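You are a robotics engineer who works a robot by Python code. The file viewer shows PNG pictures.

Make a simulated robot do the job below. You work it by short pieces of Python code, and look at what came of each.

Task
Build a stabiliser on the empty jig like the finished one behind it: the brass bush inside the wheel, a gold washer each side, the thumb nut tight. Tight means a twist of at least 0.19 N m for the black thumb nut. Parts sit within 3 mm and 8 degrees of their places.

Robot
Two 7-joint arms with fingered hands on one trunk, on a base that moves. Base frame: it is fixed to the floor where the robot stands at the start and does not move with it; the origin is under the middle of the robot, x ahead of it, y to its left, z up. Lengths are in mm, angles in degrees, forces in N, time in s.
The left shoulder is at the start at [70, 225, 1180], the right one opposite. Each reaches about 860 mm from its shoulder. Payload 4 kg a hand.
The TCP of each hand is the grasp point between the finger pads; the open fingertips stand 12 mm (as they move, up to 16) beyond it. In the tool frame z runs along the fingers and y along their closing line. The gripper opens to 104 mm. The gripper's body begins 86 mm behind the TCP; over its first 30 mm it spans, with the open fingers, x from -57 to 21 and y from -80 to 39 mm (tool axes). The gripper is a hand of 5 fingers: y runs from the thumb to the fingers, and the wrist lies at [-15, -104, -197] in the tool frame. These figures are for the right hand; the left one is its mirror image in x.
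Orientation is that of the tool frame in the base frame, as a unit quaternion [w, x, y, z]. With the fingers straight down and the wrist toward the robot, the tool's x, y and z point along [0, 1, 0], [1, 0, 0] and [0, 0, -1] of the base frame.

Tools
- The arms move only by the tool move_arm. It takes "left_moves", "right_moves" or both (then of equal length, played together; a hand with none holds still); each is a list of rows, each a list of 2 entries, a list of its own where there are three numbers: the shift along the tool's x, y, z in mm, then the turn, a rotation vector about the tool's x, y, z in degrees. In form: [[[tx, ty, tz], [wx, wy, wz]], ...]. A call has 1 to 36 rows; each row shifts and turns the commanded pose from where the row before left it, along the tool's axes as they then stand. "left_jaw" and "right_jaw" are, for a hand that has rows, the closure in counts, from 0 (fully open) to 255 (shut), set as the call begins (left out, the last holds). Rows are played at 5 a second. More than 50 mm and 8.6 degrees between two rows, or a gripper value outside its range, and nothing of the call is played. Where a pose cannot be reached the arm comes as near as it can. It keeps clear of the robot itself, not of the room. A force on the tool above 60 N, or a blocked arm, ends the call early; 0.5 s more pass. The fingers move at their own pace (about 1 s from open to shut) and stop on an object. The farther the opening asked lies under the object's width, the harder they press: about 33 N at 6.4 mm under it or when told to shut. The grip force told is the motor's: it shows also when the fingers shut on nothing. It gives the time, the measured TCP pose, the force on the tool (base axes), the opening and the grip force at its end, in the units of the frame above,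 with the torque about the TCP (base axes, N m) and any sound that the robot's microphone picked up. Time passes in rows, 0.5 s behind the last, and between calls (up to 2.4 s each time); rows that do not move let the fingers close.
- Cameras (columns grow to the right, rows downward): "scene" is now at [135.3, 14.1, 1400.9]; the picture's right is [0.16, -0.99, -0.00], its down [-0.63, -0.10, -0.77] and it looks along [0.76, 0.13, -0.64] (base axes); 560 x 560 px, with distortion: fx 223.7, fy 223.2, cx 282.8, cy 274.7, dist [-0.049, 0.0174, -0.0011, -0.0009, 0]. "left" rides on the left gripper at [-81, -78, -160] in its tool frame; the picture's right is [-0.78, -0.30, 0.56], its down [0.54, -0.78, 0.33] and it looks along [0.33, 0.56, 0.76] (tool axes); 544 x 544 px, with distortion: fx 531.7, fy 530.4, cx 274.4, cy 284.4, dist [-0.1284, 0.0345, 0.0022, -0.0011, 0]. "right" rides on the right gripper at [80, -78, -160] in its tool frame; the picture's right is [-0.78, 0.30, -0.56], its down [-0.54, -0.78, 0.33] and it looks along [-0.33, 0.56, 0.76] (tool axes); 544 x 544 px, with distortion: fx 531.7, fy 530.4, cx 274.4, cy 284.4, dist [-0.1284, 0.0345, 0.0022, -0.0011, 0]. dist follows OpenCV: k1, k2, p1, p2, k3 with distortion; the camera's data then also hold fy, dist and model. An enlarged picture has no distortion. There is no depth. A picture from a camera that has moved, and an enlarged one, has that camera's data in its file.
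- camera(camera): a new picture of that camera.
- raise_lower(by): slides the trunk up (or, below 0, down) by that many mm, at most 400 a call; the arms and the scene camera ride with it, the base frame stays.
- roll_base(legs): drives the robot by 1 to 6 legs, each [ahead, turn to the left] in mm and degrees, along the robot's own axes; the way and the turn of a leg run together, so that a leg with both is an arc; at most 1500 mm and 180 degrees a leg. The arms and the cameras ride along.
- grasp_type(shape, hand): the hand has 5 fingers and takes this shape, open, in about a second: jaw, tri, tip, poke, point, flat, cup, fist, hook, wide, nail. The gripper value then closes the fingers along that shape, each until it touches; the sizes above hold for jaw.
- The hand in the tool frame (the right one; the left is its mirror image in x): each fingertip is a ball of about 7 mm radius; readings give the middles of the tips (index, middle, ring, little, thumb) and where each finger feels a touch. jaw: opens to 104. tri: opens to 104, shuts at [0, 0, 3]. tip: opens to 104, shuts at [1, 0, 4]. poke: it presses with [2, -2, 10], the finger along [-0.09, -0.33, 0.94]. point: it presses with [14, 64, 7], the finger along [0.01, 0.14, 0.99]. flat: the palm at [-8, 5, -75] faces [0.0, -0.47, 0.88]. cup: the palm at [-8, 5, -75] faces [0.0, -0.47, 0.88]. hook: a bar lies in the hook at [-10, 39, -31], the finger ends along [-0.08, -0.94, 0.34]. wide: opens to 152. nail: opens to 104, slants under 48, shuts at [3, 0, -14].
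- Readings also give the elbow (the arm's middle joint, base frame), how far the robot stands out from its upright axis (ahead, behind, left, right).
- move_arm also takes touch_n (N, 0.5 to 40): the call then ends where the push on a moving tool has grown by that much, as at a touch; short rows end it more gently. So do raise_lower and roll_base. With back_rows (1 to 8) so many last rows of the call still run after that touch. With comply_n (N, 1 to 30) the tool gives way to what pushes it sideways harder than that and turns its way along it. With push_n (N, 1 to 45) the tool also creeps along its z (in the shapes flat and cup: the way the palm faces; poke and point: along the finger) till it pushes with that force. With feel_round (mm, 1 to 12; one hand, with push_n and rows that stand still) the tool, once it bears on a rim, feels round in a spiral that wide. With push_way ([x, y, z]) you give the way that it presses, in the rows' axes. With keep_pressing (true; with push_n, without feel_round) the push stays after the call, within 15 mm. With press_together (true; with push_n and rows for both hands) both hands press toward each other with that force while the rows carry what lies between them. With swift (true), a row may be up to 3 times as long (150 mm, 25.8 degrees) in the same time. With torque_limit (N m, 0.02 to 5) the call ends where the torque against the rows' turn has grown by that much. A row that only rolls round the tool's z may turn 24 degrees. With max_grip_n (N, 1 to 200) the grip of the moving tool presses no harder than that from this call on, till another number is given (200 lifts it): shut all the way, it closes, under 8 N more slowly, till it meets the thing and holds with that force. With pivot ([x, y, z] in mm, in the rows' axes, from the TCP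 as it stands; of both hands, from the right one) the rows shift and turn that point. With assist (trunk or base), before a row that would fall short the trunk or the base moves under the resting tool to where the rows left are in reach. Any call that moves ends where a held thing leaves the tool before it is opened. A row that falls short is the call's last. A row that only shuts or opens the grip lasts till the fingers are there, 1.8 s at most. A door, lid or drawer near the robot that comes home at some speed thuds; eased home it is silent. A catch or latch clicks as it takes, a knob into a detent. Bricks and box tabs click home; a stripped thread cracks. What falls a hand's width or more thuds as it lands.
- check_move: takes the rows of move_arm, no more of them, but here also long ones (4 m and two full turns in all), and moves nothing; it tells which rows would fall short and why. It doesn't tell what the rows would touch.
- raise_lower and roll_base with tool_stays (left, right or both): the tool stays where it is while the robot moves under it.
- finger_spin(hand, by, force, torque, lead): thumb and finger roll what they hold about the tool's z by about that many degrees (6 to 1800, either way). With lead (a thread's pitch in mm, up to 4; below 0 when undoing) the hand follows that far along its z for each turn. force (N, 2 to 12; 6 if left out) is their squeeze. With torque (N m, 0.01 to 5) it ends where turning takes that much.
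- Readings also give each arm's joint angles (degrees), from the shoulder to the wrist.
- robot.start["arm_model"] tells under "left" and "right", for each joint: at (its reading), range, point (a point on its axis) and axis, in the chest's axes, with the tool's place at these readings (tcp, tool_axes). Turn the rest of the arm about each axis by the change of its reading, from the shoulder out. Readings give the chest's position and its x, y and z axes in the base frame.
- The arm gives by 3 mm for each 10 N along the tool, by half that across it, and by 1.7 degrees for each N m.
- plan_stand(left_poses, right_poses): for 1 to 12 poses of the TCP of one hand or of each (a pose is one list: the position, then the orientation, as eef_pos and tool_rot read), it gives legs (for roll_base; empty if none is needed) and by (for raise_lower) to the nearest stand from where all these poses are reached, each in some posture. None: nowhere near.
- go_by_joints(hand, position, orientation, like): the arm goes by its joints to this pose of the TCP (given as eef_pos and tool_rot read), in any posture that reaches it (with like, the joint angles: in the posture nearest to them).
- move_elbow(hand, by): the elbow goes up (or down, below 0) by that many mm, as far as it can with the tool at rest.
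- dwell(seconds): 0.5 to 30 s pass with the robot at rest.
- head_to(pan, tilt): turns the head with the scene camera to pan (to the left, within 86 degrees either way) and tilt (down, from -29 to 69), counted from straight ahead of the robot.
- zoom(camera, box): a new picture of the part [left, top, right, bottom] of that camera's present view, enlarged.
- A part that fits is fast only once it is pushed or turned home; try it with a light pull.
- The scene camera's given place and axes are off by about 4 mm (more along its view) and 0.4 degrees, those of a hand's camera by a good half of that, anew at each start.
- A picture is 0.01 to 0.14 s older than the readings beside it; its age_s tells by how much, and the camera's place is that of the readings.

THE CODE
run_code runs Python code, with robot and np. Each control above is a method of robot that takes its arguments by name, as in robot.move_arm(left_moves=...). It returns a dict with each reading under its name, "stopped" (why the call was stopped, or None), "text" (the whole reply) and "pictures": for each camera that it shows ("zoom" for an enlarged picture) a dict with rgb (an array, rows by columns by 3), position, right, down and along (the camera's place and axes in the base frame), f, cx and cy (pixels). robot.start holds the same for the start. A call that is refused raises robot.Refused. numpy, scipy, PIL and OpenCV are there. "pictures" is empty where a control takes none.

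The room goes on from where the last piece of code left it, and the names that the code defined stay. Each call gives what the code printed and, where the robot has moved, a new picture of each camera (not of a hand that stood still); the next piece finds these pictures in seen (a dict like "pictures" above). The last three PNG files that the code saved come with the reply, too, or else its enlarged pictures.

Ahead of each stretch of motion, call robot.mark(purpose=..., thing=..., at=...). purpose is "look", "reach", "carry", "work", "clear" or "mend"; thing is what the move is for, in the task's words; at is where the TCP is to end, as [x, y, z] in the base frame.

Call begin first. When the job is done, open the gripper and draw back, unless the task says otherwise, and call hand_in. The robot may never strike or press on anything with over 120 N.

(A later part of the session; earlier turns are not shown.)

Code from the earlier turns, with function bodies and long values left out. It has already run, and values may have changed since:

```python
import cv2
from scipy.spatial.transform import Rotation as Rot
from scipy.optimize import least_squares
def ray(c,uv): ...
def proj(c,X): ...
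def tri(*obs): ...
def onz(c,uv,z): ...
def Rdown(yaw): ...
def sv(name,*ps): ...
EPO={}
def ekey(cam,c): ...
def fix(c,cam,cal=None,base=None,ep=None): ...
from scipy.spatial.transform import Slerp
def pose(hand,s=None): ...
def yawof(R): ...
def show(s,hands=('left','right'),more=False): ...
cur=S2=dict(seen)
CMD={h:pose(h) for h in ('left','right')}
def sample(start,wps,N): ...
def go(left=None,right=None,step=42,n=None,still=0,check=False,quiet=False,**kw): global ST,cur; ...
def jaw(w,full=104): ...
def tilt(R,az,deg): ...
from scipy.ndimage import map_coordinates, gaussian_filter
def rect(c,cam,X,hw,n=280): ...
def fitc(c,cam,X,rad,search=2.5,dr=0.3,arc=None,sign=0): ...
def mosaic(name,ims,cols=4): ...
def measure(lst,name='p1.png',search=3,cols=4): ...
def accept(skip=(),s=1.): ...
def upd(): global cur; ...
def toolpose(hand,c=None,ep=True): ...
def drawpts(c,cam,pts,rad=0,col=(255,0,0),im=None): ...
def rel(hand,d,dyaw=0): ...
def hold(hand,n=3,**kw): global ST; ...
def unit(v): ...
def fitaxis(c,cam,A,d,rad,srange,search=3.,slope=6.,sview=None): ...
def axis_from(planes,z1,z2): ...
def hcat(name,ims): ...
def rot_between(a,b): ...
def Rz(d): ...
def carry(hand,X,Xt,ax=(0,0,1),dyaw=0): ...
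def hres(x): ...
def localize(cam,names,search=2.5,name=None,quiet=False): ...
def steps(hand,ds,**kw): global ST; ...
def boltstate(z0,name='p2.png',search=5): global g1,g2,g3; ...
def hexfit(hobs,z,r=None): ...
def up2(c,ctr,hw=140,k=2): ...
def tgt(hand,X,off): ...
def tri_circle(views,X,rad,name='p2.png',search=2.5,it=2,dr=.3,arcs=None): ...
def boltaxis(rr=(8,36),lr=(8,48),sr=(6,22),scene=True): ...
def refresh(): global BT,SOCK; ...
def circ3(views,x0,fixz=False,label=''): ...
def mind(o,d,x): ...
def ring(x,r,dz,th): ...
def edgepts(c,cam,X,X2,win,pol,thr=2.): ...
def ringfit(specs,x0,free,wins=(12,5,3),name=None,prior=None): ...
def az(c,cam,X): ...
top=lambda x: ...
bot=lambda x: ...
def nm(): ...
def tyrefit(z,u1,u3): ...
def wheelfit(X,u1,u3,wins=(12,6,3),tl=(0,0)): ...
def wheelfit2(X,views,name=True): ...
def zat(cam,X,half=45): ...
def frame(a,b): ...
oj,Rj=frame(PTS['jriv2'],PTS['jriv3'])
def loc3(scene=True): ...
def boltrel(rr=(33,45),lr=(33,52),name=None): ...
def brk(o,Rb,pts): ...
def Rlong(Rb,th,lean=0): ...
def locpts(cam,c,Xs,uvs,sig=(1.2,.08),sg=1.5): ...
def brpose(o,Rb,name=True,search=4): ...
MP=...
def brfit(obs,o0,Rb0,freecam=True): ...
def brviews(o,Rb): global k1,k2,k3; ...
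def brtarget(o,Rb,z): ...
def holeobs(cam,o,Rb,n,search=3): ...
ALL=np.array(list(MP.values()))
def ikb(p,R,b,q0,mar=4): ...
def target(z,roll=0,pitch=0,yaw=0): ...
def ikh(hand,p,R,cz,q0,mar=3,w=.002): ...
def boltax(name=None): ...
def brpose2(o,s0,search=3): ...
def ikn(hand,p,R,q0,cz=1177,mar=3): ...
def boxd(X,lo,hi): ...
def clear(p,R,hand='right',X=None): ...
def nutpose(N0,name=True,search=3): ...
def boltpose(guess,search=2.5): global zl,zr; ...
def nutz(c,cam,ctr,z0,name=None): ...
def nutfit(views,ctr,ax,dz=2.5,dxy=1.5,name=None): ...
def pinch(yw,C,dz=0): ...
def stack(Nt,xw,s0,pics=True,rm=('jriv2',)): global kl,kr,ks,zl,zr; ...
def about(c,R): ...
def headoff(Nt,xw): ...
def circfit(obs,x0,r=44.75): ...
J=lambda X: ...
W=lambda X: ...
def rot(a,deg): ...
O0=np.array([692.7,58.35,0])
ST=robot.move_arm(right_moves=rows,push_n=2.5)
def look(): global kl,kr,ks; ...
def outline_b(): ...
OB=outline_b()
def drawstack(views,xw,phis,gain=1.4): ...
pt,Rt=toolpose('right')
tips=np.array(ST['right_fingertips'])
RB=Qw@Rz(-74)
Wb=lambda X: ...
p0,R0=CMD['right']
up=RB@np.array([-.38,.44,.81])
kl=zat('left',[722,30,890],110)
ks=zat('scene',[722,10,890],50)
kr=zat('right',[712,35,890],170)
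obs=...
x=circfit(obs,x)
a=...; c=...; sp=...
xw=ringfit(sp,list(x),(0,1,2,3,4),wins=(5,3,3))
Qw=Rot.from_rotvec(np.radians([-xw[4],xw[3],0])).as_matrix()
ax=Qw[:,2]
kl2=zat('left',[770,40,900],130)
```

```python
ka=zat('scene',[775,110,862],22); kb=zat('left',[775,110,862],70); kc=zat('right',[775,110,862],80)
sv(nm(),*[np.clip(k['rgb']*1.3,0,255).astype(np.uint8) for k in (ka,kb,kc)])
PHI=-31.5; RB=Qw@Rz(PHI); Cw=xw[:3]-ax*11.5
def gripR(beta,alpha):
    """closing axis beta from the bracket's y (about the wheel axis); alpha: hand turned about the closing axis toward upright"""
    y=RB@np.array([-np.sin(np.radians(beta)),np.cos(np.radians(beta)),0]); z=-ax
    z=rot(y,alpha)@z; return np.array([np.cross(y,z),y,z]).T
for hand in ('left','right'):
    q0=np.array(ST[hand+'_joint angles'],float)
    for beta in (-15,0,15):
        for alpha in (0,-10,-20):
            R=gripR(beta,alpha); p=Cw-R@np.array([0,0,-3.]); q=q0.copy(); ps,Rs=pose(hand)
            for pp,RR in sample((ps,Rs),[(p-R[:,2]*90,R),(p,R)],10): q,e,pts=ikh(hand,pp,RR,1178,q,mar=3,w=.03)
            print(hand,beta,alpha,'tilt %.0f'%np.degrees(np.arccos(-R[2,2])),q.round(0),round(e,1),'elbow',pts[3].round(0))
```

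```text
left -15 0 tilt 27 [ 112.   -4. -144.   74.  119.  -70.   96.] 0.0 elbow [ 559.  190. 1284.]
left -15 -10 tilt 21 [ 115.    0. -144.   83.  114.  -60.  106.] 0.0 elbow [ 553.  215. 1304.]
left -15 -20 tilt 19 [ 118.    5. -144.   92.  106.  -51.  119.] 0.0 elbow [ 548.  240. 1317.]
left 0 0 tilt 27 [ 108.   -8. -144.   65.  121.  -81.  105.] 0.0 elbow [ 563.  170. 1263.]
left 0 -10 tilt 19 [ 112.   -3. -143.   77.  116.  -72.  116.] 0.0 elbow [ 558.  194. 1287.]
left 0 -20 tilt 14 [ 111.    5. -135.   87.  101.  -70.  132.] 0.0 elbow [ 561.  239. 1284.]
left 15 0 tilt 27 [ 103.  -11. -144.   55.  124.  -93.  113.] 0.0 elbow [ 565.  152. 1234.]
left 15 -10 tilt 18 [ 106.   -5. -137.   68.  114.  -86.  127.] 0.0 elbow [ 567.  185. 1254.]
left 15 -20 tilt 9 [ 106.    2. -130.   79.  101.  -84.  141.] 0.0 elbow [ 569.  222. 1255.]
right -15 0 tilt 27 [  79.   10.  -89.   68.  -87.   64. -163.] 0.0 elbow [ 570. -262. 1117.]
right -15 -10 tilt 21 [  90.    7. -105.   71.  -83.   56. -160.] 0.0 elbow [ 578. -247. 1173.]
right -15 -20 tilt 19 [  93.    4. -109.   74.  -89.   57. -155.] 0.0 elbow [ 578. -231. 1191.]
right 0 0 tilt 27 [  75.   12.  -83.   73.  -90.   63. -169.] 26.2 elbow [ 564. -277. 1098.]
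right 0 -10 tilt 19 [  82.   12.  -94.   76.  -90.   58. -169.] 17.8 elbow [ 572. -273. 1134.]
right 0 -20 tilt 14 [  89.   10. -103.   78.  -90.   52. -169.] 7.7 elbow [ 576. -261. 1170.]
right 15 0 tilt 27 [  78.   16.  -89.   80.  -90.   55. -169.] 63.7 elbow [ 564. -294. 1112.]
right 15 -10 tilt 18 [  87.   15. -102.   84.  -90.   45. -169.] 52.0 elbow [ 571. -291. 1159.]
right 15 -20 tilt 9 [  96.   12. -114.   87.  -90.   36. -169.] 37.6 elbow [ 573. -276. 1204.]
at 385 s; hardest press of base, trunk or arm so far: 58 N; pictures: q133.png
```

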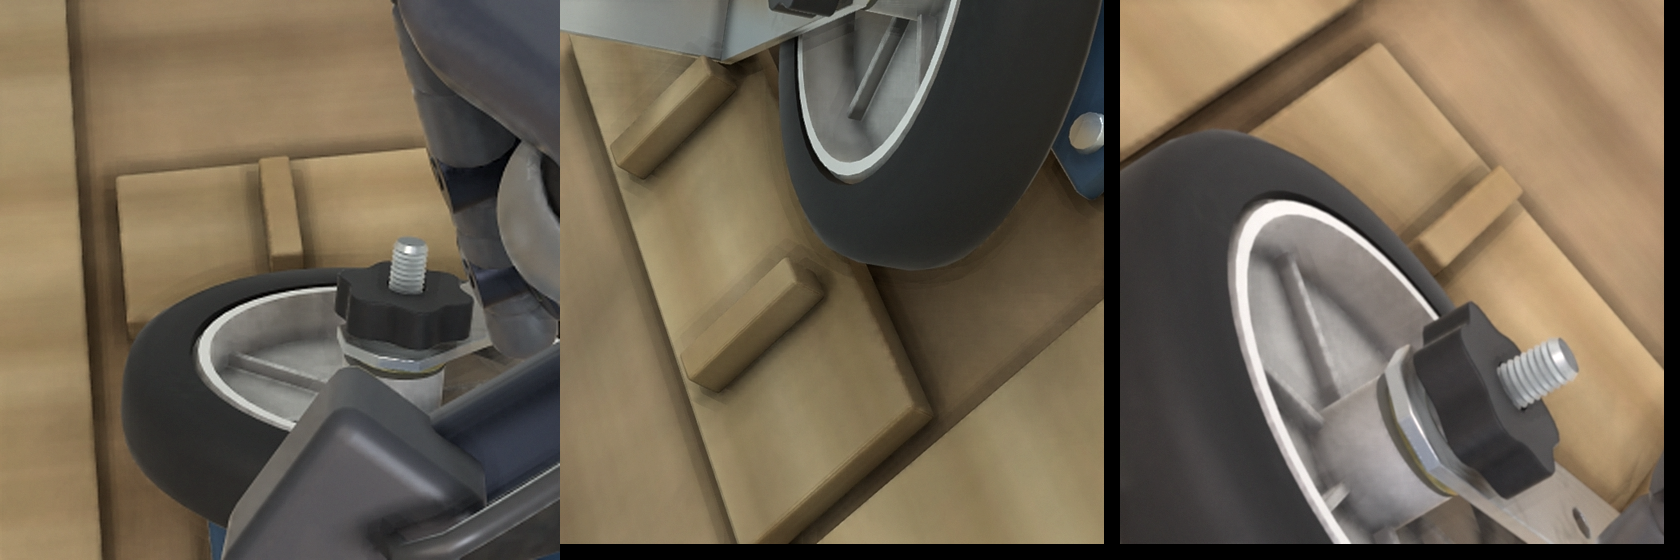

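```python
for a_,b_ in (((232,269),(313,254)),((128,365),(391,178))):
    X,e=tri((fix(kb,'left'),a_),(fix(kc,'right'),b_)); print('rib',X,J(X),e)
for uv in ((372,410),(310,262)): print('rack edge',J(onz(fix(kb,'left'),uv,858)))
print('tray',J(onz(fix(kb,'left'),(372,425),858)))
RG=gripR(7,-3); PG=Cw-RG@np.array([5,0,-4.5]); print('grip TCP',PG,'yaw',yawof(RG))
for nme,t in (('index open',(-5.2,75,-7.5)),('index shut',(-5.5,66,-1.5)),('middle shut',(11.3,66.5,0)),('ring shut',(27.5,63,-2)),('thumb open',(-.5,-76,-7)),('thumb shut',(-.5,-67,-1.5)),('thumb link',(-.5,-74,-30))):
    print(nme,J(PG+RG@np.array(t)).round(1))
CMD['left']=pose('left'); CMD['right']=pose('right')
pl,Rl=CMD['left']; pr,Rr=CMD['right']
PRE_=PG-RG[:,2]*55
def yawmix(Ra,Rb,ya,yb,t):
    Ta=Ra@Rdown(ya).T; Tb=Rb@Rdown(yb).T
    return Slerp([0,1],Rot.from_matrix([Ta,Tb]))(t).as_matrix()@Rdown(ya+(yb-ya)*t)
ya,yb=yawof(Rl),yawof(RG)
wl=[(np.array([700,215,1025.]),yawmix(Rl,RG,ya,yb,.3)),(np.array([745,150,1010.]),yawmix(Rl,RG,ya,yb,.62)),(PG-RG[:,2]*95+[0,10,0],yawmix(Rl,RG,ya,yb,.9)),(PRE_,RG)]
RPARK=(np.array([640,-215,1030.]),Rdown(25))
wr=[(pr+[-15,-110,35],Slerp([0,1],Rot.from_matrix([Rr,RPARK[1]]))(.5).as_matrix()),RPARK]
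go(left=wl,right=wr,check=True)
go(left=wl+[(PG,RG)],right=wr,check=True)
```

```text
rib [780.54 109.27 867.16] [[-23.5   98.77 867.16]] [0.06 0.06]
rib [811.35 119.16 867.82] [[-24.11 131.13 867.82]] [0.14 0.14]
rack edge [[-69.05  87.04 858.  ]]
rack edge [[-28.37  85.84 858.  ]]
tray [[-71.85  88.38 858.  ]]
grip TCP [722.93  72.25 881.47] yaw 67.81039715375036
index open [[-57.9  85.8 873. ]]
index shut [[-51.5  78.1 869. ]]
middle shut [[-62.7  66.4 873.8]]
ring shut [[-70.1  54.  882.3]]
thumb open [[ 54.7 -10.9 901.3]]
thumb shut [[ 47.2  -7.5 894.6]]
thumb link [[ 55.6  -0.5 921.8]]
25 rows every row is in reach
left fingertips at the last pose, as now bent (base frame): [[788.0, 146.0, 927.0], [773.0, 153.0, 932.0], [762.0, 159.0, 941.0], [751.0, 161.0, 965.0], [721.0, -4.0, 959.0]]
right fingertips at the last pose, as now bent (base frame): [[633.0, -215.0, 1029.0], [641.0, -225.0, 1078.0], [645.0, -241.0, 1084.0], [648.0, -251.0, 1091.0], [648.0, -219.0, 1030.0]]
27 rows every row is in reach
left fingertips at the last pose, as now bent (base frame): [[765.0, 145.0, 877.0], [750.0, 152.0, 882.0], [739.0, 159.0, 891.0], [729.0, 160.0, 916.0], [698.0, -4.0, 910.0]]
right fingertips at the last pose, as now bent (base frame): [[633.0, -214.0, 1029.0], [641.0, -225.0, 1078.0], [645.0, -241.0, 1084.0], [649.0, -251.0, 1091.0], [648.0, -218.0, 1030.0]]
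at 387 s; hardest press of base, trunk or arm so far: 58 N; pictures: scene
```

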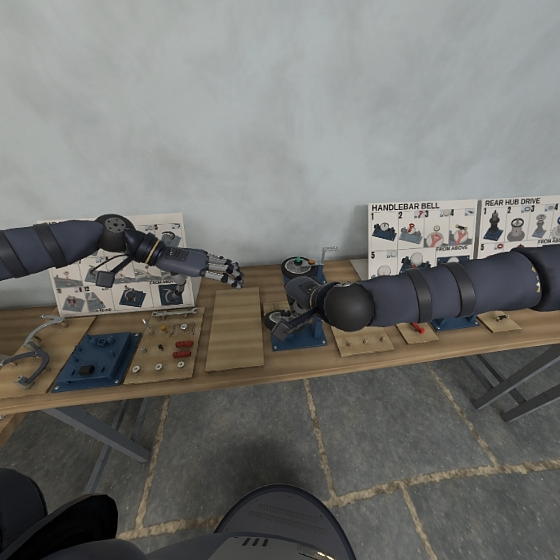

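```python
robot.mark(purpose='mend',thing='stabiliser (grip it by the tyre)',at=PG.round(0).tolist())
go(left=wl,right=wr,left_jaw=jaw(138,152),right_jaw=jaw(44),still=1); show(ST,more=True)
upd(); sv(nm(),cur['left'],zat('scene',[722,50,900],50),cur['right'])
```

```text
t 393.3 stopped None
left [745.8  70.9 930.4] yaw 67.83 zaxis [-23.62  -0.66] F [0.7, 0.4, 0.3] T [-0.03, -0.03, 0.02] w 139.3 gf 0.1
right [ 640.4 -215.2 1027.2] yaw 25.07 zaxis [ 0.35 -0.09] F [-0.7, -0.2, 1.0] T [-0.02, 0.0, 0.03] w 41.5 gf 0.1
  > left joints allow a turn about the tool's z of: [180.0, -30.0]
  > right joints allow a turn about the tool's z of: [330.0, -20.0]
  > hardest press of base, trunk or arm so far: 58 N
  > stops so far: 1
t 393.3 stopped None
left [745.8  70.9 930.4] yaw 67.83 zaxis [-23.62  -0.66] F [0.7, 0.4, 0.3] T [-0.03, -0.03, 0.02] w 139.3 gf 0.1
  tips [[-5.9, 75.2, -7.6], [11.3, 74.8, -7.2], [26.7, 76.8, -11.1], [44.4, 72.6, -31.2], [0.1, -76.8, -8.6]] q [101.4, -1.3, -122.9, 57.4, 103.4, -99.3, 110.2] elbow [571.9, 200.5, 1231.3]
right [ 640.4 -215.2 1027.2] yaw 25.07 zaxis [ 0.35 -0.09] F [-0.7, -0.2, 1.0] T [-0.02, 0.0, 0.03] w 41.5 gf 0.1
  tips [[0.4, 28.6, 4.2], [-8.8, -3.8, -46.4], [-24.8, -6.7, -54.7], [-36.3, -8.2, -61.4], [1.2, -29.8, 2.7]] q [126.2, 67.0, -121.4, 129.3, -102.3, 53.4, -138.0] elbow [368.4, -523.5, 1255.9]
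  > left joints allow a turn about the tool's z of: [180.0, -30.0]
  > right joints allow a turn about the tool's z of: [330.0, -20.0]
  > hardest press of base, trunk or arm so far: 58 N
  > stops so far: 1
at 393 s; hardest press of base, trunk or arm so far: 58 N; pictures: scene, right, left, q134.png
```

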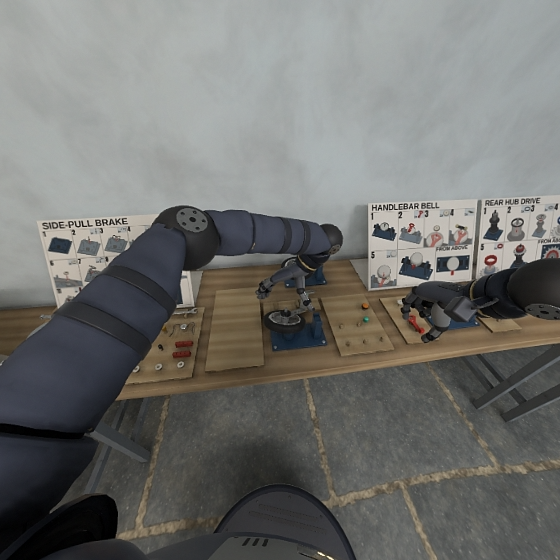

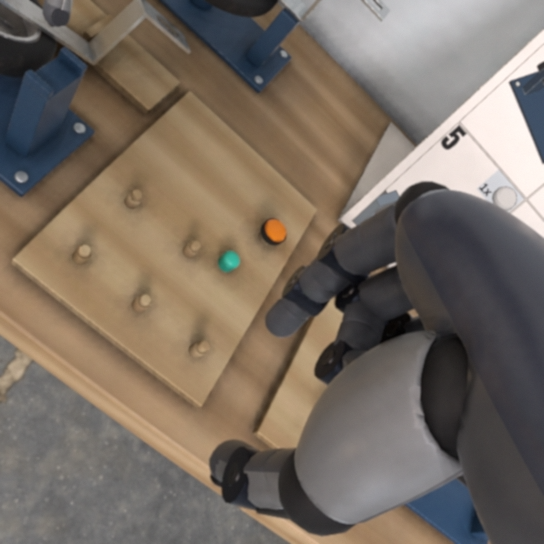

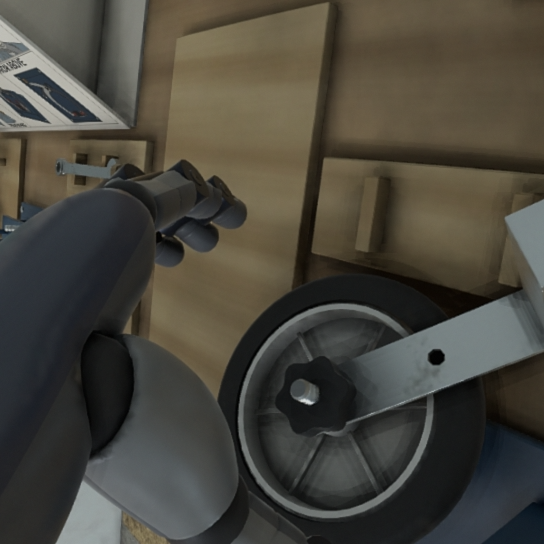

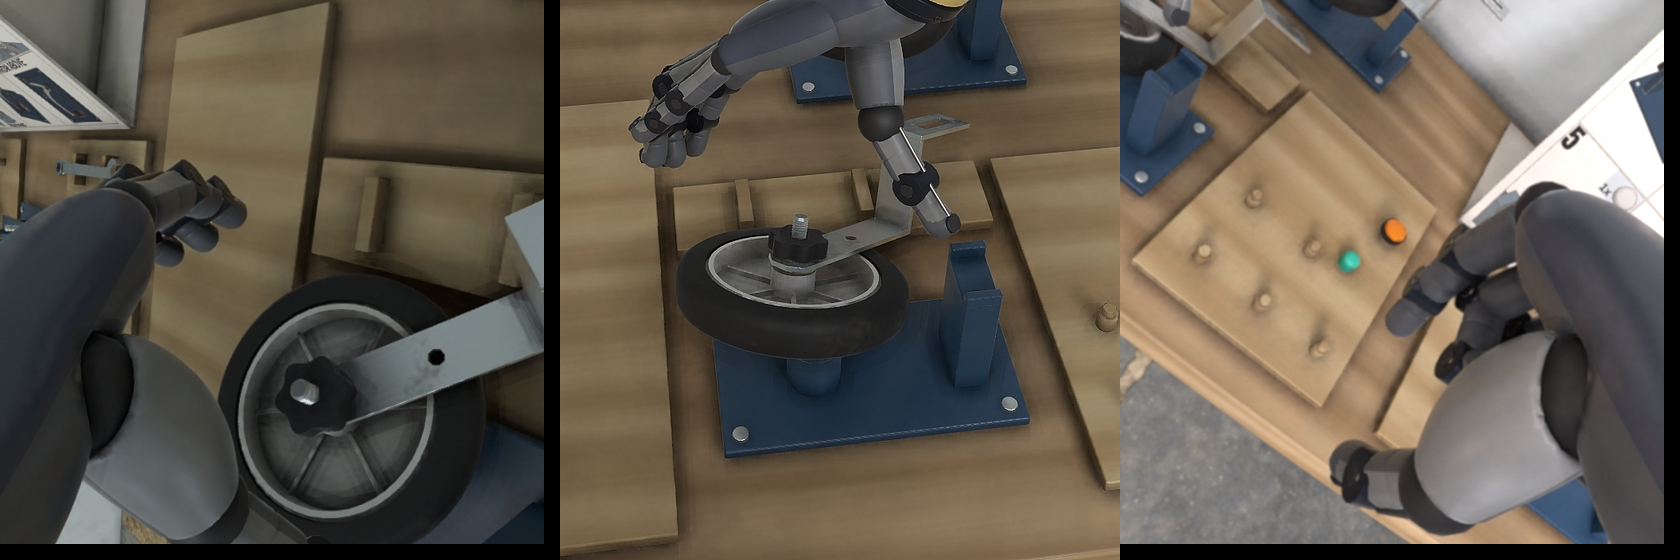

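```python
localize('scene',['jriv2','jriv3','mriv1','mriv2'],search=4); localize('right',['jriv3','jriv4','peg1','peg3','mriv2'],search=4)
def wfit(x,views,free=(0,1,2,3,4),wins=(8,4,3),name=None):
    sp=[]
    for c,cam in views:
        a=az(c,cam,x[:3]); sp+=[(c,cam,lambda x:(44.75,0),(a-70,a+70),-1),(c,cam,lambda x:(42.0,0),(a+100,a+260),1)]
    return ringfit(sp,list(x),free,wins=wins,name=name)
ks=zat('scene',xw[:3],30); kl=zat('left',xw[:3],135)
xs=wfit(xw,[(ks,'scene')],free=(0,1),wins=(5,3))
xl=wfit(xw,[(kl,'left')],free=(0,1,2),name=nm())
pt,Rt=toolpose('left'); axl=ax
print('tyre centre in tool',Rt.T@(xl[:3]-ax*11.5-pt),'want',[5,0,50.5])
drawstack([(cur['left'],'left'),(zat('scene',xw[:3]+[30,-20,10],45),'scene'),(cur['right'],'right')],xw,[-31.5])
```

```text
scene epoch [ 0.08 -0.12  0.14 -0.01 -0.01 -0.  ] res px {'jriv2': 0.6, 'jriv3': 0.3, 'mriv1': 0.4, 'mriv2': 0.5}
right epoch [ 0.93  0.33  0.18  0.07 -0.06 -0.03] res px {'jriv3': 1.5, 'jriv4': 0.4, 'peg1': 1.6, 'peg3': 2.3, 'mriv2': 1.7}
fit [725.53  74.21 897.67  27.11  -0.66] sd [0.04 0.07] med res 0.14 124
fit [725.44  75.48 898.36  27.11  -0.66] sd [0.08 0.05 0.09] med res 0.24 132
tyre centre in tool [ 4.64  0.07 49.81] want [5, 0, 50.5]
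at 393 s; hardest press of base, trunk or arm so far: 58 N; pictures: q135.png, q136.png
```

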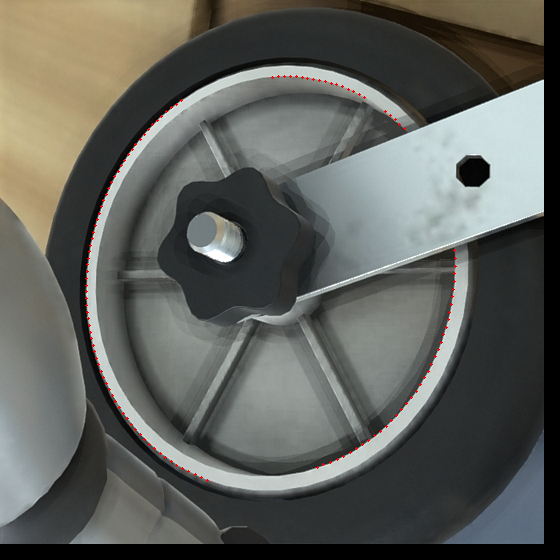

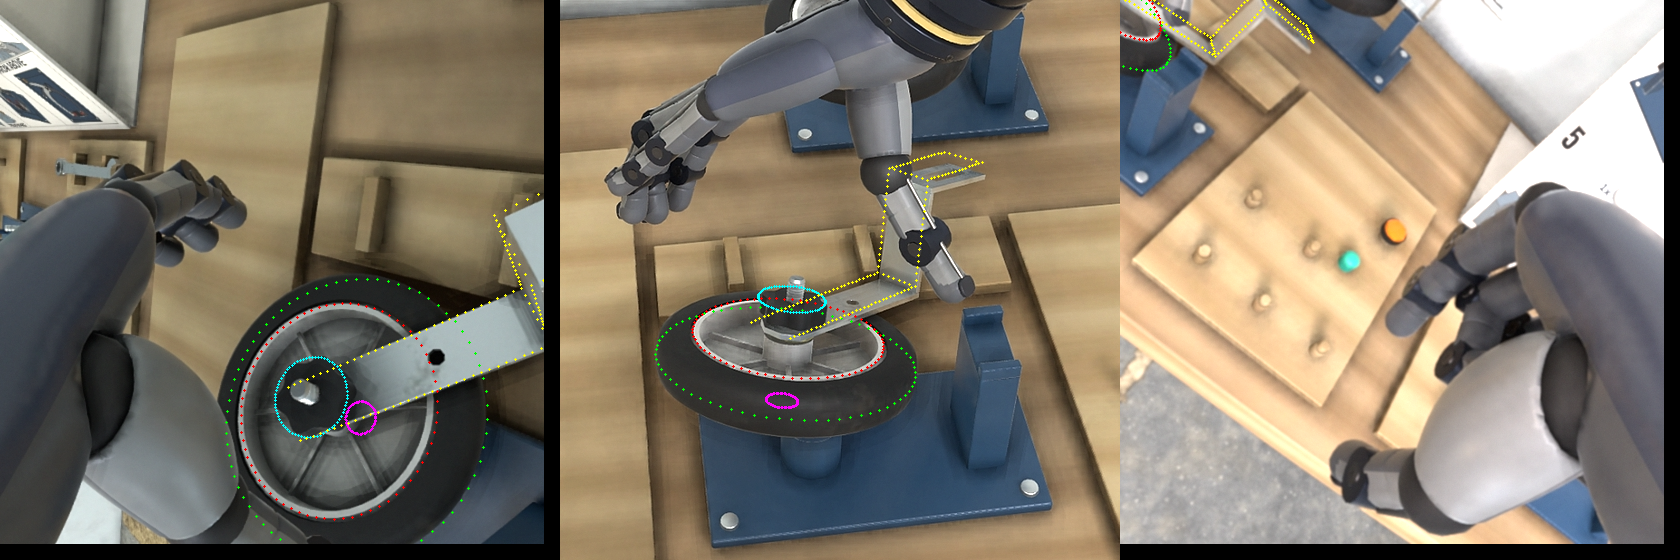

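```python
zt=RG[:,2]
steps('left',[zt*s for s in (5,5,5,5,5,5,5,5,5,4,3,2.3)]+[[0,0,0]],touch_n=3)
if not ST['stopped']:
    hold('left',4,left_jaw=255,max_grip_n=16); print(ST['left_fingertips'],ST['left_touch'])
upd(); sv(nm(),cur['left'],zat('scene',[722,50,900],45))
```

```text
t 396.1 stopped None
left [723.5  71.1 881.5] yaw 67.71 zaxis [-23.62  -0.64] F [-0.5, -0.9, -0.3] T [-0.02, 0.0, -0.01] w 139.3 gf 0.0
  > left joints allow a turn about the tool's z of: [190.0, -40.0]
  > hardest press of base, trunk or arm so far: 58 N
  > stops so far: 1
t 397.7 stopped None
left [721.8  70.4 883. ] yaw 67.46 zaxis [-23.41  -0.64] F [-1.1, -1.9, 3.4] T [-0.03, -0.03, -0.07] w 116.6 gf 15.8
  > left_mean force: [-0.06, -0.14, 1.1]
  > left_touch: [[-6.9, 60.2, -12.6], [12.4, 60.6, 0.6], [26.2, 55.7, -0.8], -, [-1.8, -58.8, -15.2]]
  > right_mean force: [-0.06, -0.03, 0.21]
  > left joints allow a turn about the tool's z of: [190.0, -40.0]
  > hardest press of base, trunk or arm so far: 58 N
  > stops so far: 1
[[-6.7, 66.6, -2.1], [11.0, 64.5, 1.2], [26.9, 61.0, -1.1], [43.3, 57.4, -20.2], [-1.0, -66.6, -2.0]] [[-6.9, 60.2, -12.6], [12.4, 60.6, 0.6], [26.2, 55.7, -0.8], None, [-1.8, -58.8, -15.2]]
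at 398 s; hardest press of base, trunk or arm so far: 58 N; pictures: scene, left, q137.png
```

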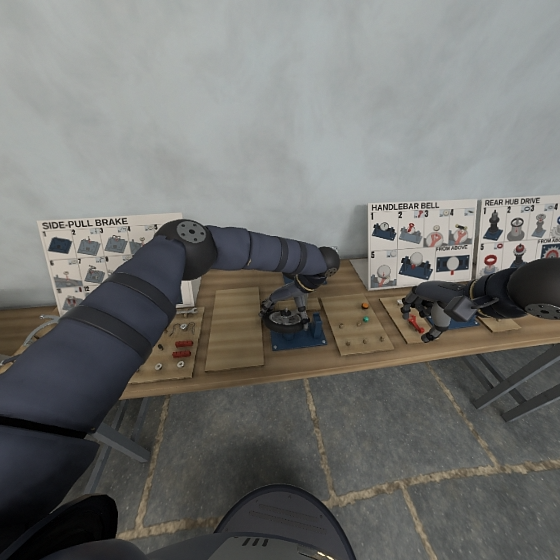

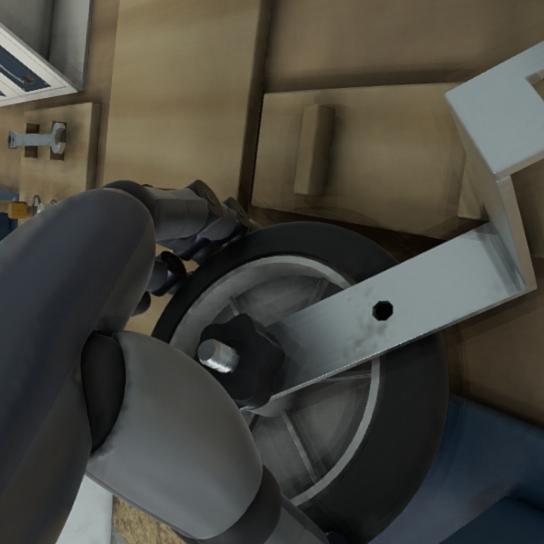

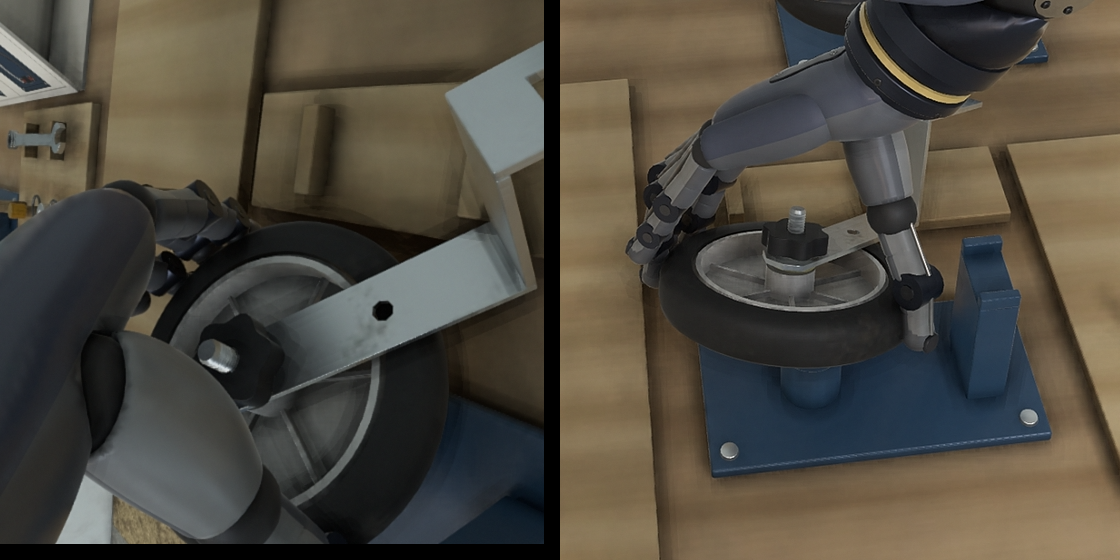

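```python
localize('scene',['jriv2','jriv3'],search=4)
ks=zat('scene',xw[:3],30); kl=zat('left',xw[:3],160)
xs=wfit(xw,[(ks,'scene'),(kl,'left')],name=nm())
def wheelQ(x): return Rot.from_rotvec(np.radians([-x[4],x[3],0])).as_matrix()
def phi_from(x,cam='left',ph=None,half=60,search=4):
    Q=wheelQ(x); s0=x[:3]+Q@(Rz(ph)@[48.15,0,0]+[0,0,5.2])
    c=zat(cam,s0,half); cf=fix(c,cam); g=gaussian_filter(c['rgb'].astype(float).mean(2),2)
    u,v=proj(cf,s0); yy,xx=np.mgrid[:g.shape[0],:g.shape[1]]
    pr=np.linalg.norm(proj(cf,s0+cf['right']*3.25)-[u,v]); k=np.zeros((int(pr*3)|1,)*2); n=k.shape[0]//2; rr=np.hypot(*np.mgrid[-n:n+1,-n:n+1]); k[rr<pr*.8]=-1/(rr<pr*.8).sum(); m=(rr>pr*1.15)&(rr<pr*1.45); k[m]=1/m.sum()
    r_=cv2.filter2D(g,-1,k); r_[np.hypot(xx-u,yy-v)>pr*search/3.25*2]=-1e9; i,j=np.unravel_index(r_.argmax(),r_.shape)
    o_,d_=ray(cf,(j,i)); n_=Q[:,2]; X=o_+d_*((x[:3]+n_*5.2-o_)@n_)/(d_@n_); l=Q.T@(X-x[:3]); return np.degrees(np.arctan2(l[1],l[0])),np.hypot(l[0],l[1])
PHI,r_=phi_from(xs,'left',-31.5); print('phi',PHI,r_)
pl,Rl=CMD['left']; Qs=wheelQ(xs)@Rz(PHI)
CT=Rl.T@(xs[:3]-pl); RS=Rl.T@Qs   # stack in the commanded tool frame
def lpose(C,Q): R=Q@RS.T; return (np.array(C,float)-R@CT,R)
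Qend=Rz(-73.3+.5); sl=Slerp([0,1],Rot.from_matrix([wheelQ(xs),np.eye(3)]))
mk=lambda t,ph:sl(t).as_matrix()@Rz(ph)
wl=[lpose(xs[:3]+[1.5,0,10],mk(.05,PHI)),lpose(xs[:3]+[0,-1,30],mk(.55,PHI-4)),lpose([710,67,944],mk(.97,PHI-20)),lpose([696,60,942],mk(1,-68)),lpose([692.7,58.35,935],Qend)]
th=np.radians(np.arange(0,360,10.))
cl=np.vstack([np.stack([r*np.cos(th),r*np.sin(th),0*th+z],1) for r,z in ((61,-11.5),(57,-21),(48,-23),(42,-23),(7.5,-32.8),(10.8,-27),(11.5,-24))]+[OB+[0,0,2]])
def obst(X):
    L=J(X); r=np.hypot(L[:,0],L[:,1]); ds=np.hypot(np.maximum(r-14.1,0),np.maximum(L[:,2]-889.15,0))
    return round(ds.min(),1),round(boxd(L,(70.5,-17,850),(88,17,927)),1),round(L[:,2].min()-858,1)
for p,R in sample(CMD['left'],wl,20):
    th_=np.array([[-1,-74,0],[-1,-75,-15],[-1,-76,-30],[-1,-76,-50]]); print(obst(p+(CT+cl@RS.T)@R.T),obst(p+th_@R.T)[1],end=' | ')
go(left=wl,n=22,check=True)
```

```text
scene epoch [ 0.01 -0.13  0.03 -0.02 -0.   -0.  ] res px {'jriv2': 0.3, 'jriv3': 0.1}
fit [725.53  73.42 897.68  26.92   0.49] sd [0.05 0.06 0.07 0.08 0.08] med res 0.51 203
phi -31.225406192512473 50.340343037596675
(np.float64(2.6), np.float64(17.3), np.float64(2.8)) 13.0 | (np.float64(3.4), np.float64(17.3), np.float64(9.4)) 15.0 | (np.float64(5.2), np.float64(17.2), np.float64(15.6)) 15.8 | (np.float64(6.2), np.float64(16.9), np.float64(21.7)) 16.4 | (np.float64(7.9), np.float64(16.6), np.float64(27.6)) 17.3 | (np.float64(9.8), np.float64(16.2), np.float64(33.5)) 18.4 | (np.float64(12.2), np.float64(15.8), np.float64(37.6)) 20.4 | (np.float64(14.8), np.float64(16.3), np.float64(41.8)) 22.9 | (np.float64(17.4), np.float64(14.6), np.float64(46.1)) 26.7 | (np.float64(19.9), np.float64(14.8), np.float64(49.8)) 31.5 | (np.float64(21.7), np.float64(14.1), np.float64(52.3)) 37.0 |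 (np.float64(22.1), np.float64(14.2), np.float64(53.1)) 42.4 | (np.float64(21.9), np.float64(13.4), np.float64(53.0)) 48.5 | (np.float64(21.7), np.float64(12.9), np.float64(52.8)) 54.5 | (np.float64(21.2), np.float64(12.1), np.float64(52.4)) 60.1 | (np.float64(20.7), np.float64(11.4), np.float64(51.9)) 65.1 | (np.float64(20.2), np.float64(11.0), np.float64(51.3)) 69.3 | (np.float64(18.5), np.float64(10.2), np.float64(49.6)) 72.9 | (np.float64(15.4), np.float64(9.7), np.float64(46.6)) 75.6 | (np.float64(13.0), np.float64(9.5), np.float64(44.2)) 77.5 | 22 rows every row is in reach
left fingertips at the last pose, as now bent (base frame): [[760.0, 76.0, 922.0], [751.0, 91.0, 919.0], [741.0, 104.0, 920.0], [731.0, 118.0, 938.0], [636.0, 26.0, 920.0]]
at 398 s; hardest press of base, trunk or arm so far: 58 N; pictures: scene, q138.png
```

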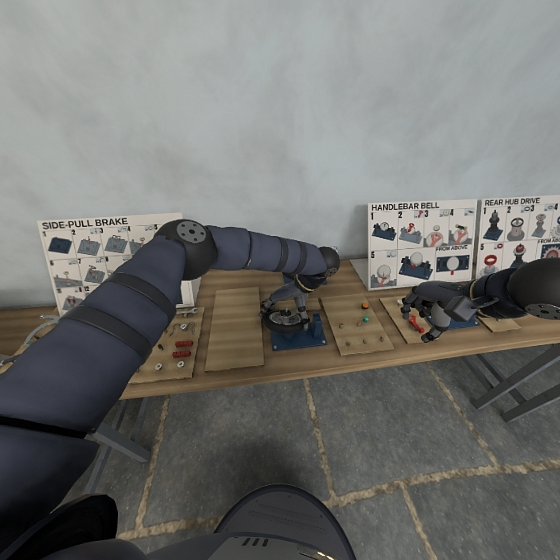

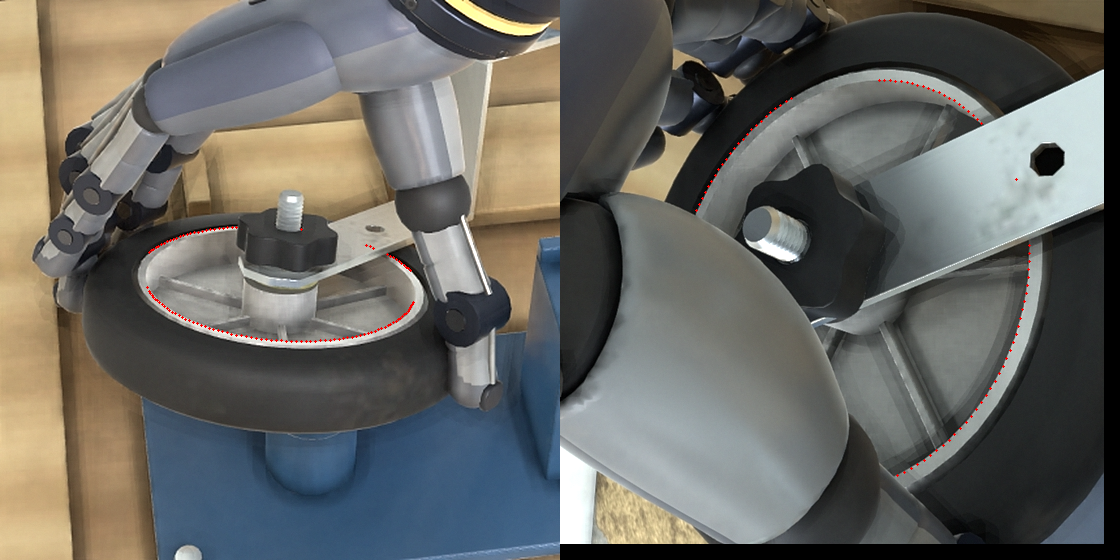

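```python
wl2=wl[:3]+[lpose([692.7,58.35,941],Qend)]
robot.mark(purpose='mend',thing='stabiliser (back on the jig)',at=lpose([692.7,58.35,917],Qend)[0].round(0).tolist())
go(left=wl2,n=20,still=2); print(ST['left_fingertips'],ST['left_touch'])
upd(); sv(nm(),cur['left'],zat('scene',[700,30,925],45),zat('right',[700,30,925],100))
```

```text
t 402.2 stopped None
left [694.8  53.4 925.7] yaw 24.26 zaxis [ 1.68 -2.04] F [-0.9, -0.1, -4.1] T [0.07, 0.03, -0.02] w 115.8 gf 16.1
  > left_mean force: [0.03, 0.03, -2.91]
  > left_touch: [[-6.7, 60.1, -12.5], [10.9, 59.6, 0.9], [25.2, 56.0, -0.6], -, [-0.4, -59.6, -13.7]]
  > right_mean force: [-0.06, -0.11, -0.14]
  > left joints allow a turn about the tool's z of: [70.0, -80.0]
  > hardest press of base, trunk or arm so far: 58 N
  > stops so far: 1
[[-5.4, 64.9, -2.8], [11.0, 64.5, 1.2], [26.9, 59.9, -0.2], [43.3, 57.4, -20.2], [-1.2, -66.8, -2.1]] [[-6.7, 60.1, -12.5], [10.9, 59.6, 0.9], [25.2, 56.0, -0.6], None, [-0.4, -59.6, -13.7]]
at 402 s; hardest press of base, trunk or arm so far: 58 N; pictures: scene, left, q139.png
```

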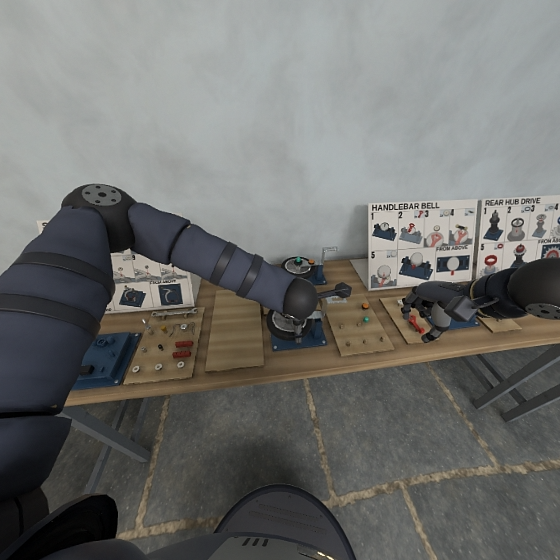

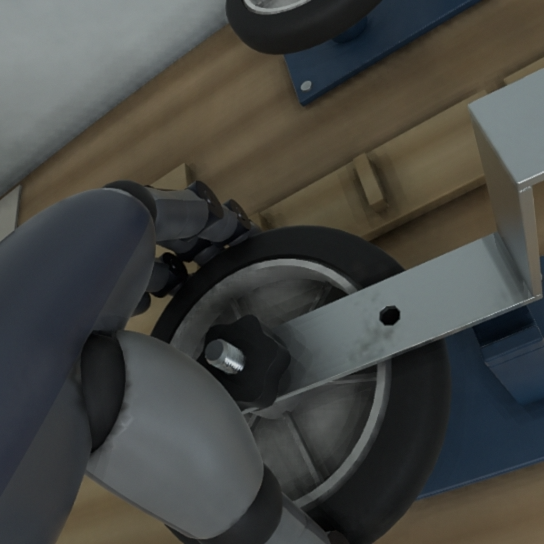

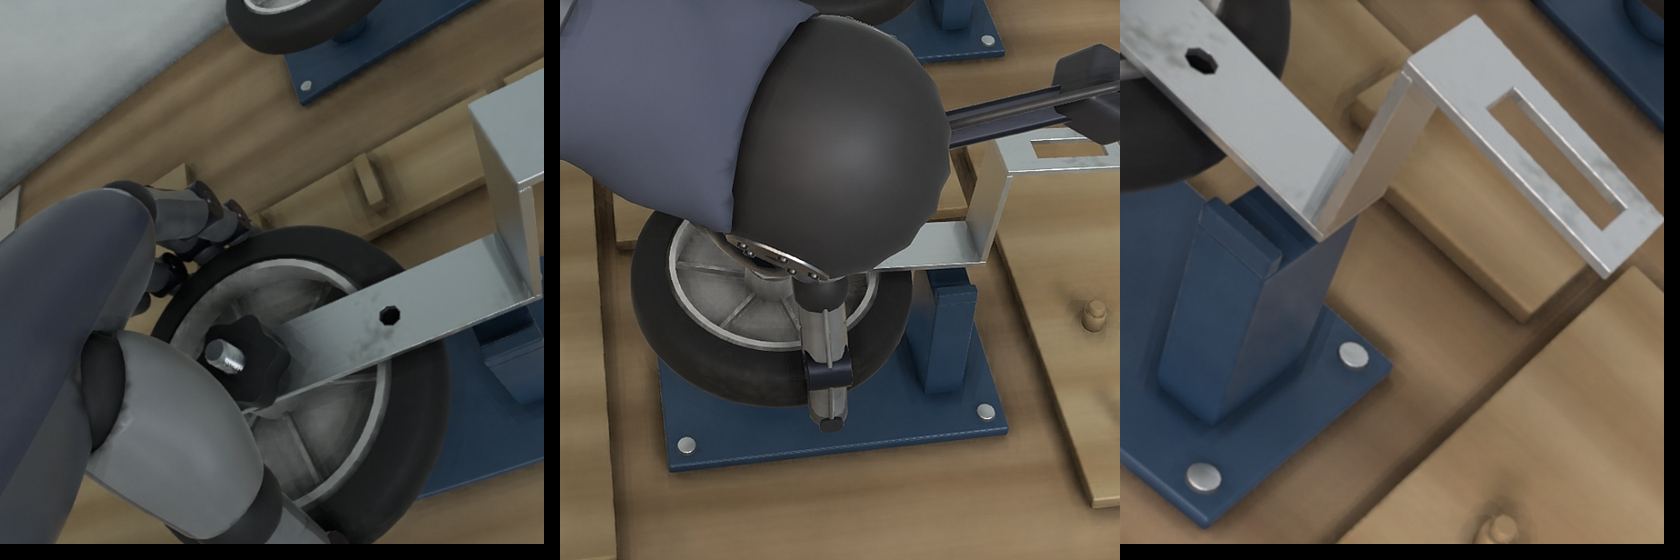

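```python
localize('scene',['jriv2','jriv3','mriv2'],search=4); localize('right',['jriv3','jriv4','peg1','peg3','mriv2'],search=4); localize('left',['mriv1'],search=4)
ks=zat('scene',[692.7,58.35,941],32); kl=zat('left',[692.7,58.35,941],160)
xs=wfit(np.array([692.7,58.35,941,0,0]),[(ks,'scene'),(kl,'left')]); print('wheel jig',J(xs[:3]),'tilt',Rj.T@[xs[3],xs[4],0])
o=xs[:3]+[0,0,6.8]; Rb=Rj@rot([0,1,0],3)
k1=zat('right',o+Rb@[90,0,20],75); k2=zat('left',o+Rb@[45,0,10],190); k3=zat('scene',o+Rb@[95,0,25],20)
sv(nm(),*[drawpts(k,cam,brk(o,Rb,ALL)) for k,cam in((k1,'right'),(k2,'left'),(k3,'scene'))])
```

```text
scene epoch [-0.13 -0.13  0.1  -0.01  0.02 -0.01] res px {'jriv2': 0.4, 'jriv3': 0.2, 'mriv2': 0.4}
right epoch [-0.03  0.23  0.14  0.08 -0.01 -0.02] res px {'jriv3': 1.4, 'jriv4': 1.1, 'peg1': 1.4, 'peg3': 2.8, 'mriv2': 2.1}
left epoch [ 0.41  1.05  0.22  0.05 -0.02 -0.01] res px {'mriv1': 0.8}
fit [693.6   57.53 939.06   1.23  -2.52] sd [0.09 0.07 0.15 0.09 0.16] med res 0.15 156
wheel jig [[  1.05   0.63 939.06]] tilt [2.77 0.46 0.  ]
at 402 s; hardest press of base, trunk or arm so far: 58 N; pictures: q140.png
```

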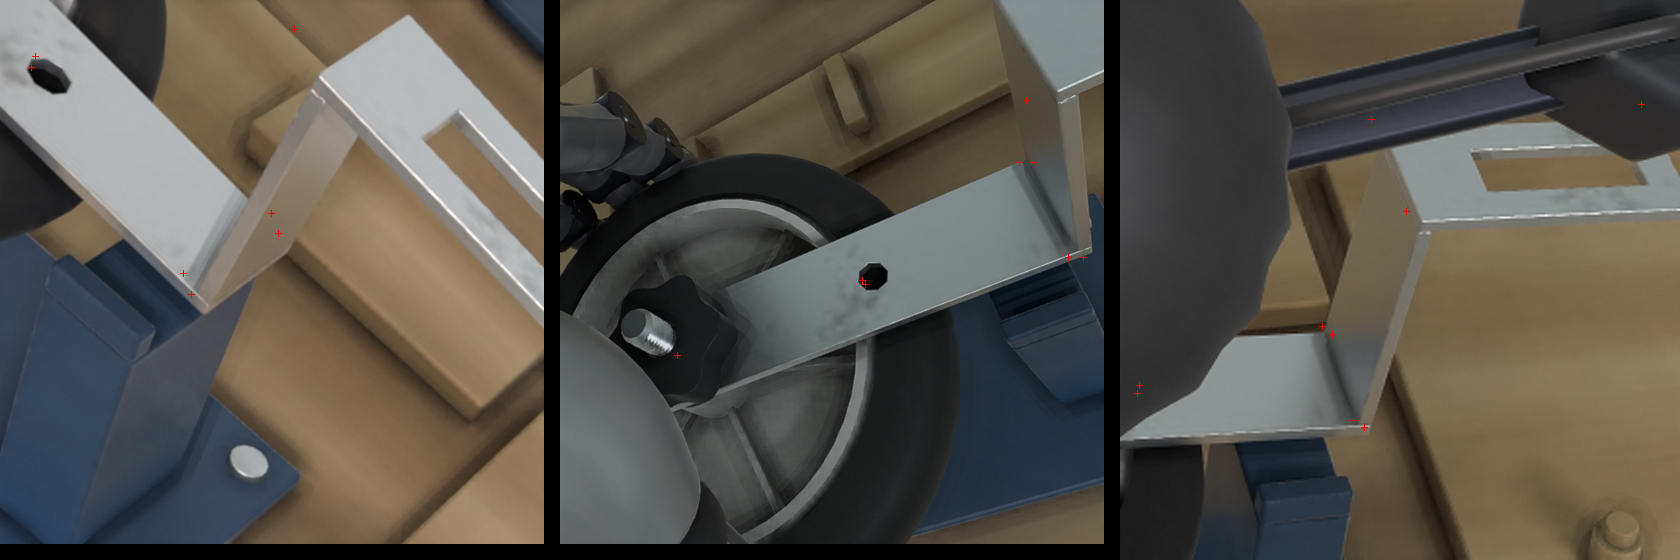

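```python
MP['bt']=(0,0,22.55)
def brfit2(obs,o0,Rb0,sig={'scene':.25,'right':.4,'left':.6}):
    cams=list(sig)
    def unpack(x): return o0+x[:3],Rot.from_rotvec(np.radians(x[3:6])).as_matrix()@Rb0
    def res(x):
        o,Rb=unpack(x); r=[]
        for c,cam,n,uv,s in obs:
            i=6+3*cams.index(cam); ep=EPO.get(ekey(cam,c),np.zeros(6))+np.append(x[i:i+3],[0,0,0])
            r+=list((proj(fix(c,cam,None,None,ep),o+Rb@np.array(MP[n]))-uv)/s)
        return np.concatenate([r,x[6:]/np.repeat([sig[c] for c in cams],3)])
    s=least_squares(res,np.zeros(15),loss='soft_l1'); o,Rb=unpack(s.x); L=Rj.T@Rb
    print('hole',J(o),'yaw %.2f pitch(heel down) %.2f roll(far down) %.2f'%(np.degrees(np.arctan2(L[1,0],L[0,0])),-np.degrees(np.arcsin(L[2,0])),-np.degrees(np.arcsin(L[2,1]))),'cams',s.x[6:].round(1),'res',s.fun[:-9].round(1))
    print('head bottom',J(o+Rb@[0,0,-39.55]),'heel',J(o+Rb@[85,0,-2.5])); return o,Rb
obs=[(k1,'right','s',(49,76),1.5),(k1,'right','un',(321,76),2),(k1,'right','uf',(409,15),2),(k1,'right','fno',(207,313),3),(k1,'right','fn',(197,292),4),
     (k2,'left','s',(313.5,276.5),1.5),(k2,'left','bt',(74,323),1.5),(k2,'left','un',(499,91),2),(k2,'left','ff',(465,163),3),(k2,'left','fn',(518,251),3),(k2,'left','fno',(531,253),4),
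     (k3,'scene','un',(301,222),2),(k3,'scene','ff',(204,333),3),(k3,'scene','fn',(238,426),3),(k3,'scene','fno',(249,434),3)]
o,Rb=brfit2(obs,o,Rb)
sv(nm(),*[drawpts(k,cam,np.vstack([brk(o,Rb,ALL),o+Rb@MP['bt']])) for k,cam in((k1,'right'),(k2,'left'),(k3,'scene'))])
```

```text
hole [[  3.14   1.09 944.78]] yaw 1.27 pitch(heel down) 5.57 roll(far down) -0.26 cams [ 0.  -0.1 -0.  -0.2  0.  -0.1  0.2 -0.1  0.3] res [ 0.   0.1 -0.4 -0.4  0.7 -0.3 -1.   0.7 -0.2  0.7 -0.7 -0.2  1.2  0.2  0.1  0.2  0.2 -0.9 -0.4  0.4 -0.1 -0.3  1.4 -0.7 -0.3  0.1 -0.3  0.1 -0.6  0.1]
head bottom [[ -0.71   1.19 905.42]] heel [[ 87.47   2.97 934.04]]
at 402 s; hardest press of base, trunk or arm so far: 58 N; pictures: q141.png
```

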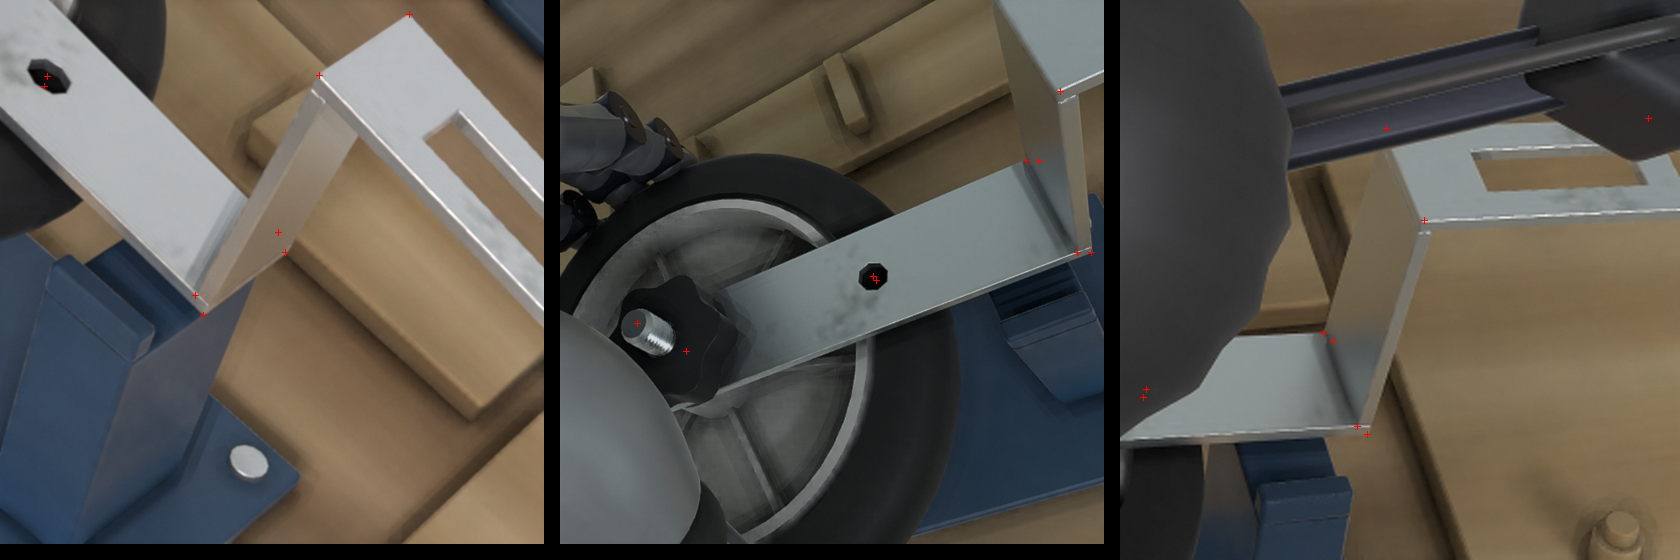

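```python
def lmove(o,Rb,head,yaw=.6,pitch=.8):
    Rn=Rj@Rz(yaw)@rot([0,1,0],pitch); Q=Rn@Rb.T; h0=o+Rb@[0,0,-39.55]; hn=O0+Rj@np.array(head,float); p,R=CMD['left']
    return (hn+Q@(p-h0),Q@R),hn-Rn@[0,0,-39.55],Rn
(tp,on,Rn)=lmove(o,Rb,[0,0,893.5])
go(left=[tp],n=6,still=2,touch_n=3)
def brlook(o,Rb):
    global k1,k2,k3
    upd(); localize('scene',['jriv2','jriv3','mriv2'],search=4,quiet=True); localize('right',['jriv3','jriv4','peg1','peg3','mriv2'],search=4,quiet=True); localize('left',['mriv1'],search=4,quiet=True)
    k1=zat('right',o+Rb@[90,0,20],75); k2=zat('left',o+Rb@[45,0,10],190); k3=zat('scene',o+Rb@[95,0,25],20)
    sv(nm(),*[drawpts(k,cam,np.vstack([brk(o,Rb,ALL),o+Rb@MP['bt']])) for k,cam in((k1,'right'),(k2,'left'),(k3,'scene'))])
    for k,cam in((k1,'right'),(k2,'left'),(k3,'scene')): print(cam,{n:tuple(proj(fix(k,cam),o+Rb@np.array(MP[n])).round(0).astype(int).tolist()) for n in ('s','bt','un','uf','ff','fn','fno')})
o,Rb=on,Rn; brlook(o,Rb)
```

```text
t 404.0 stopped None
left [695.1  56.3 913.1] yaw 23.72 zaxis [ 3.14 -6.28] F [0.5, 0.0, -2.9] T [0.06, 0.03, -0.01] w 115.8 gf 15.7
  > left_mean force: [0.29, 0.49, -2.42]
  > left_touch: [[-6.2, 59.8, -13.0], [10.6, 60.0, 0.6], [25.4, 56.3, -1.1], -, [-0.5, -61.3, -14.1]]
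  > right_mean force: [0.27, 0.01, 0.15]
  > left joints allow a turn about the tool's z of: [80.0, -100.0]
  > hardest press of base, trunk or arm so far: 58 N
  > stops so far: 1
right {'s': (45, 104), 'bt': (-201, -247), 'un': (286, 65), 'uf': (381, 7), 'ff': (278, 246), 'fn': (193, 307), 'fno': (202, 328)}
left {'s': (316, 281), 'bt': (78, 328), 'un': (505, 97), 'uf': (435, -17), 'ff': (471, 165), 'fn': (522, 258), 'fno': (536, 258)}
scene {'s': (26, 395), 'bt': (-216, 341), 'un': (280, 219), 'uf': (244, 127), 'ff': (207, 329), 'fn': (239, 422), 'fno': (251, 430)}
at 404 s; hardest press of base, trunk or arm so far: 58 N; pictures: scene, left, q142.png
```

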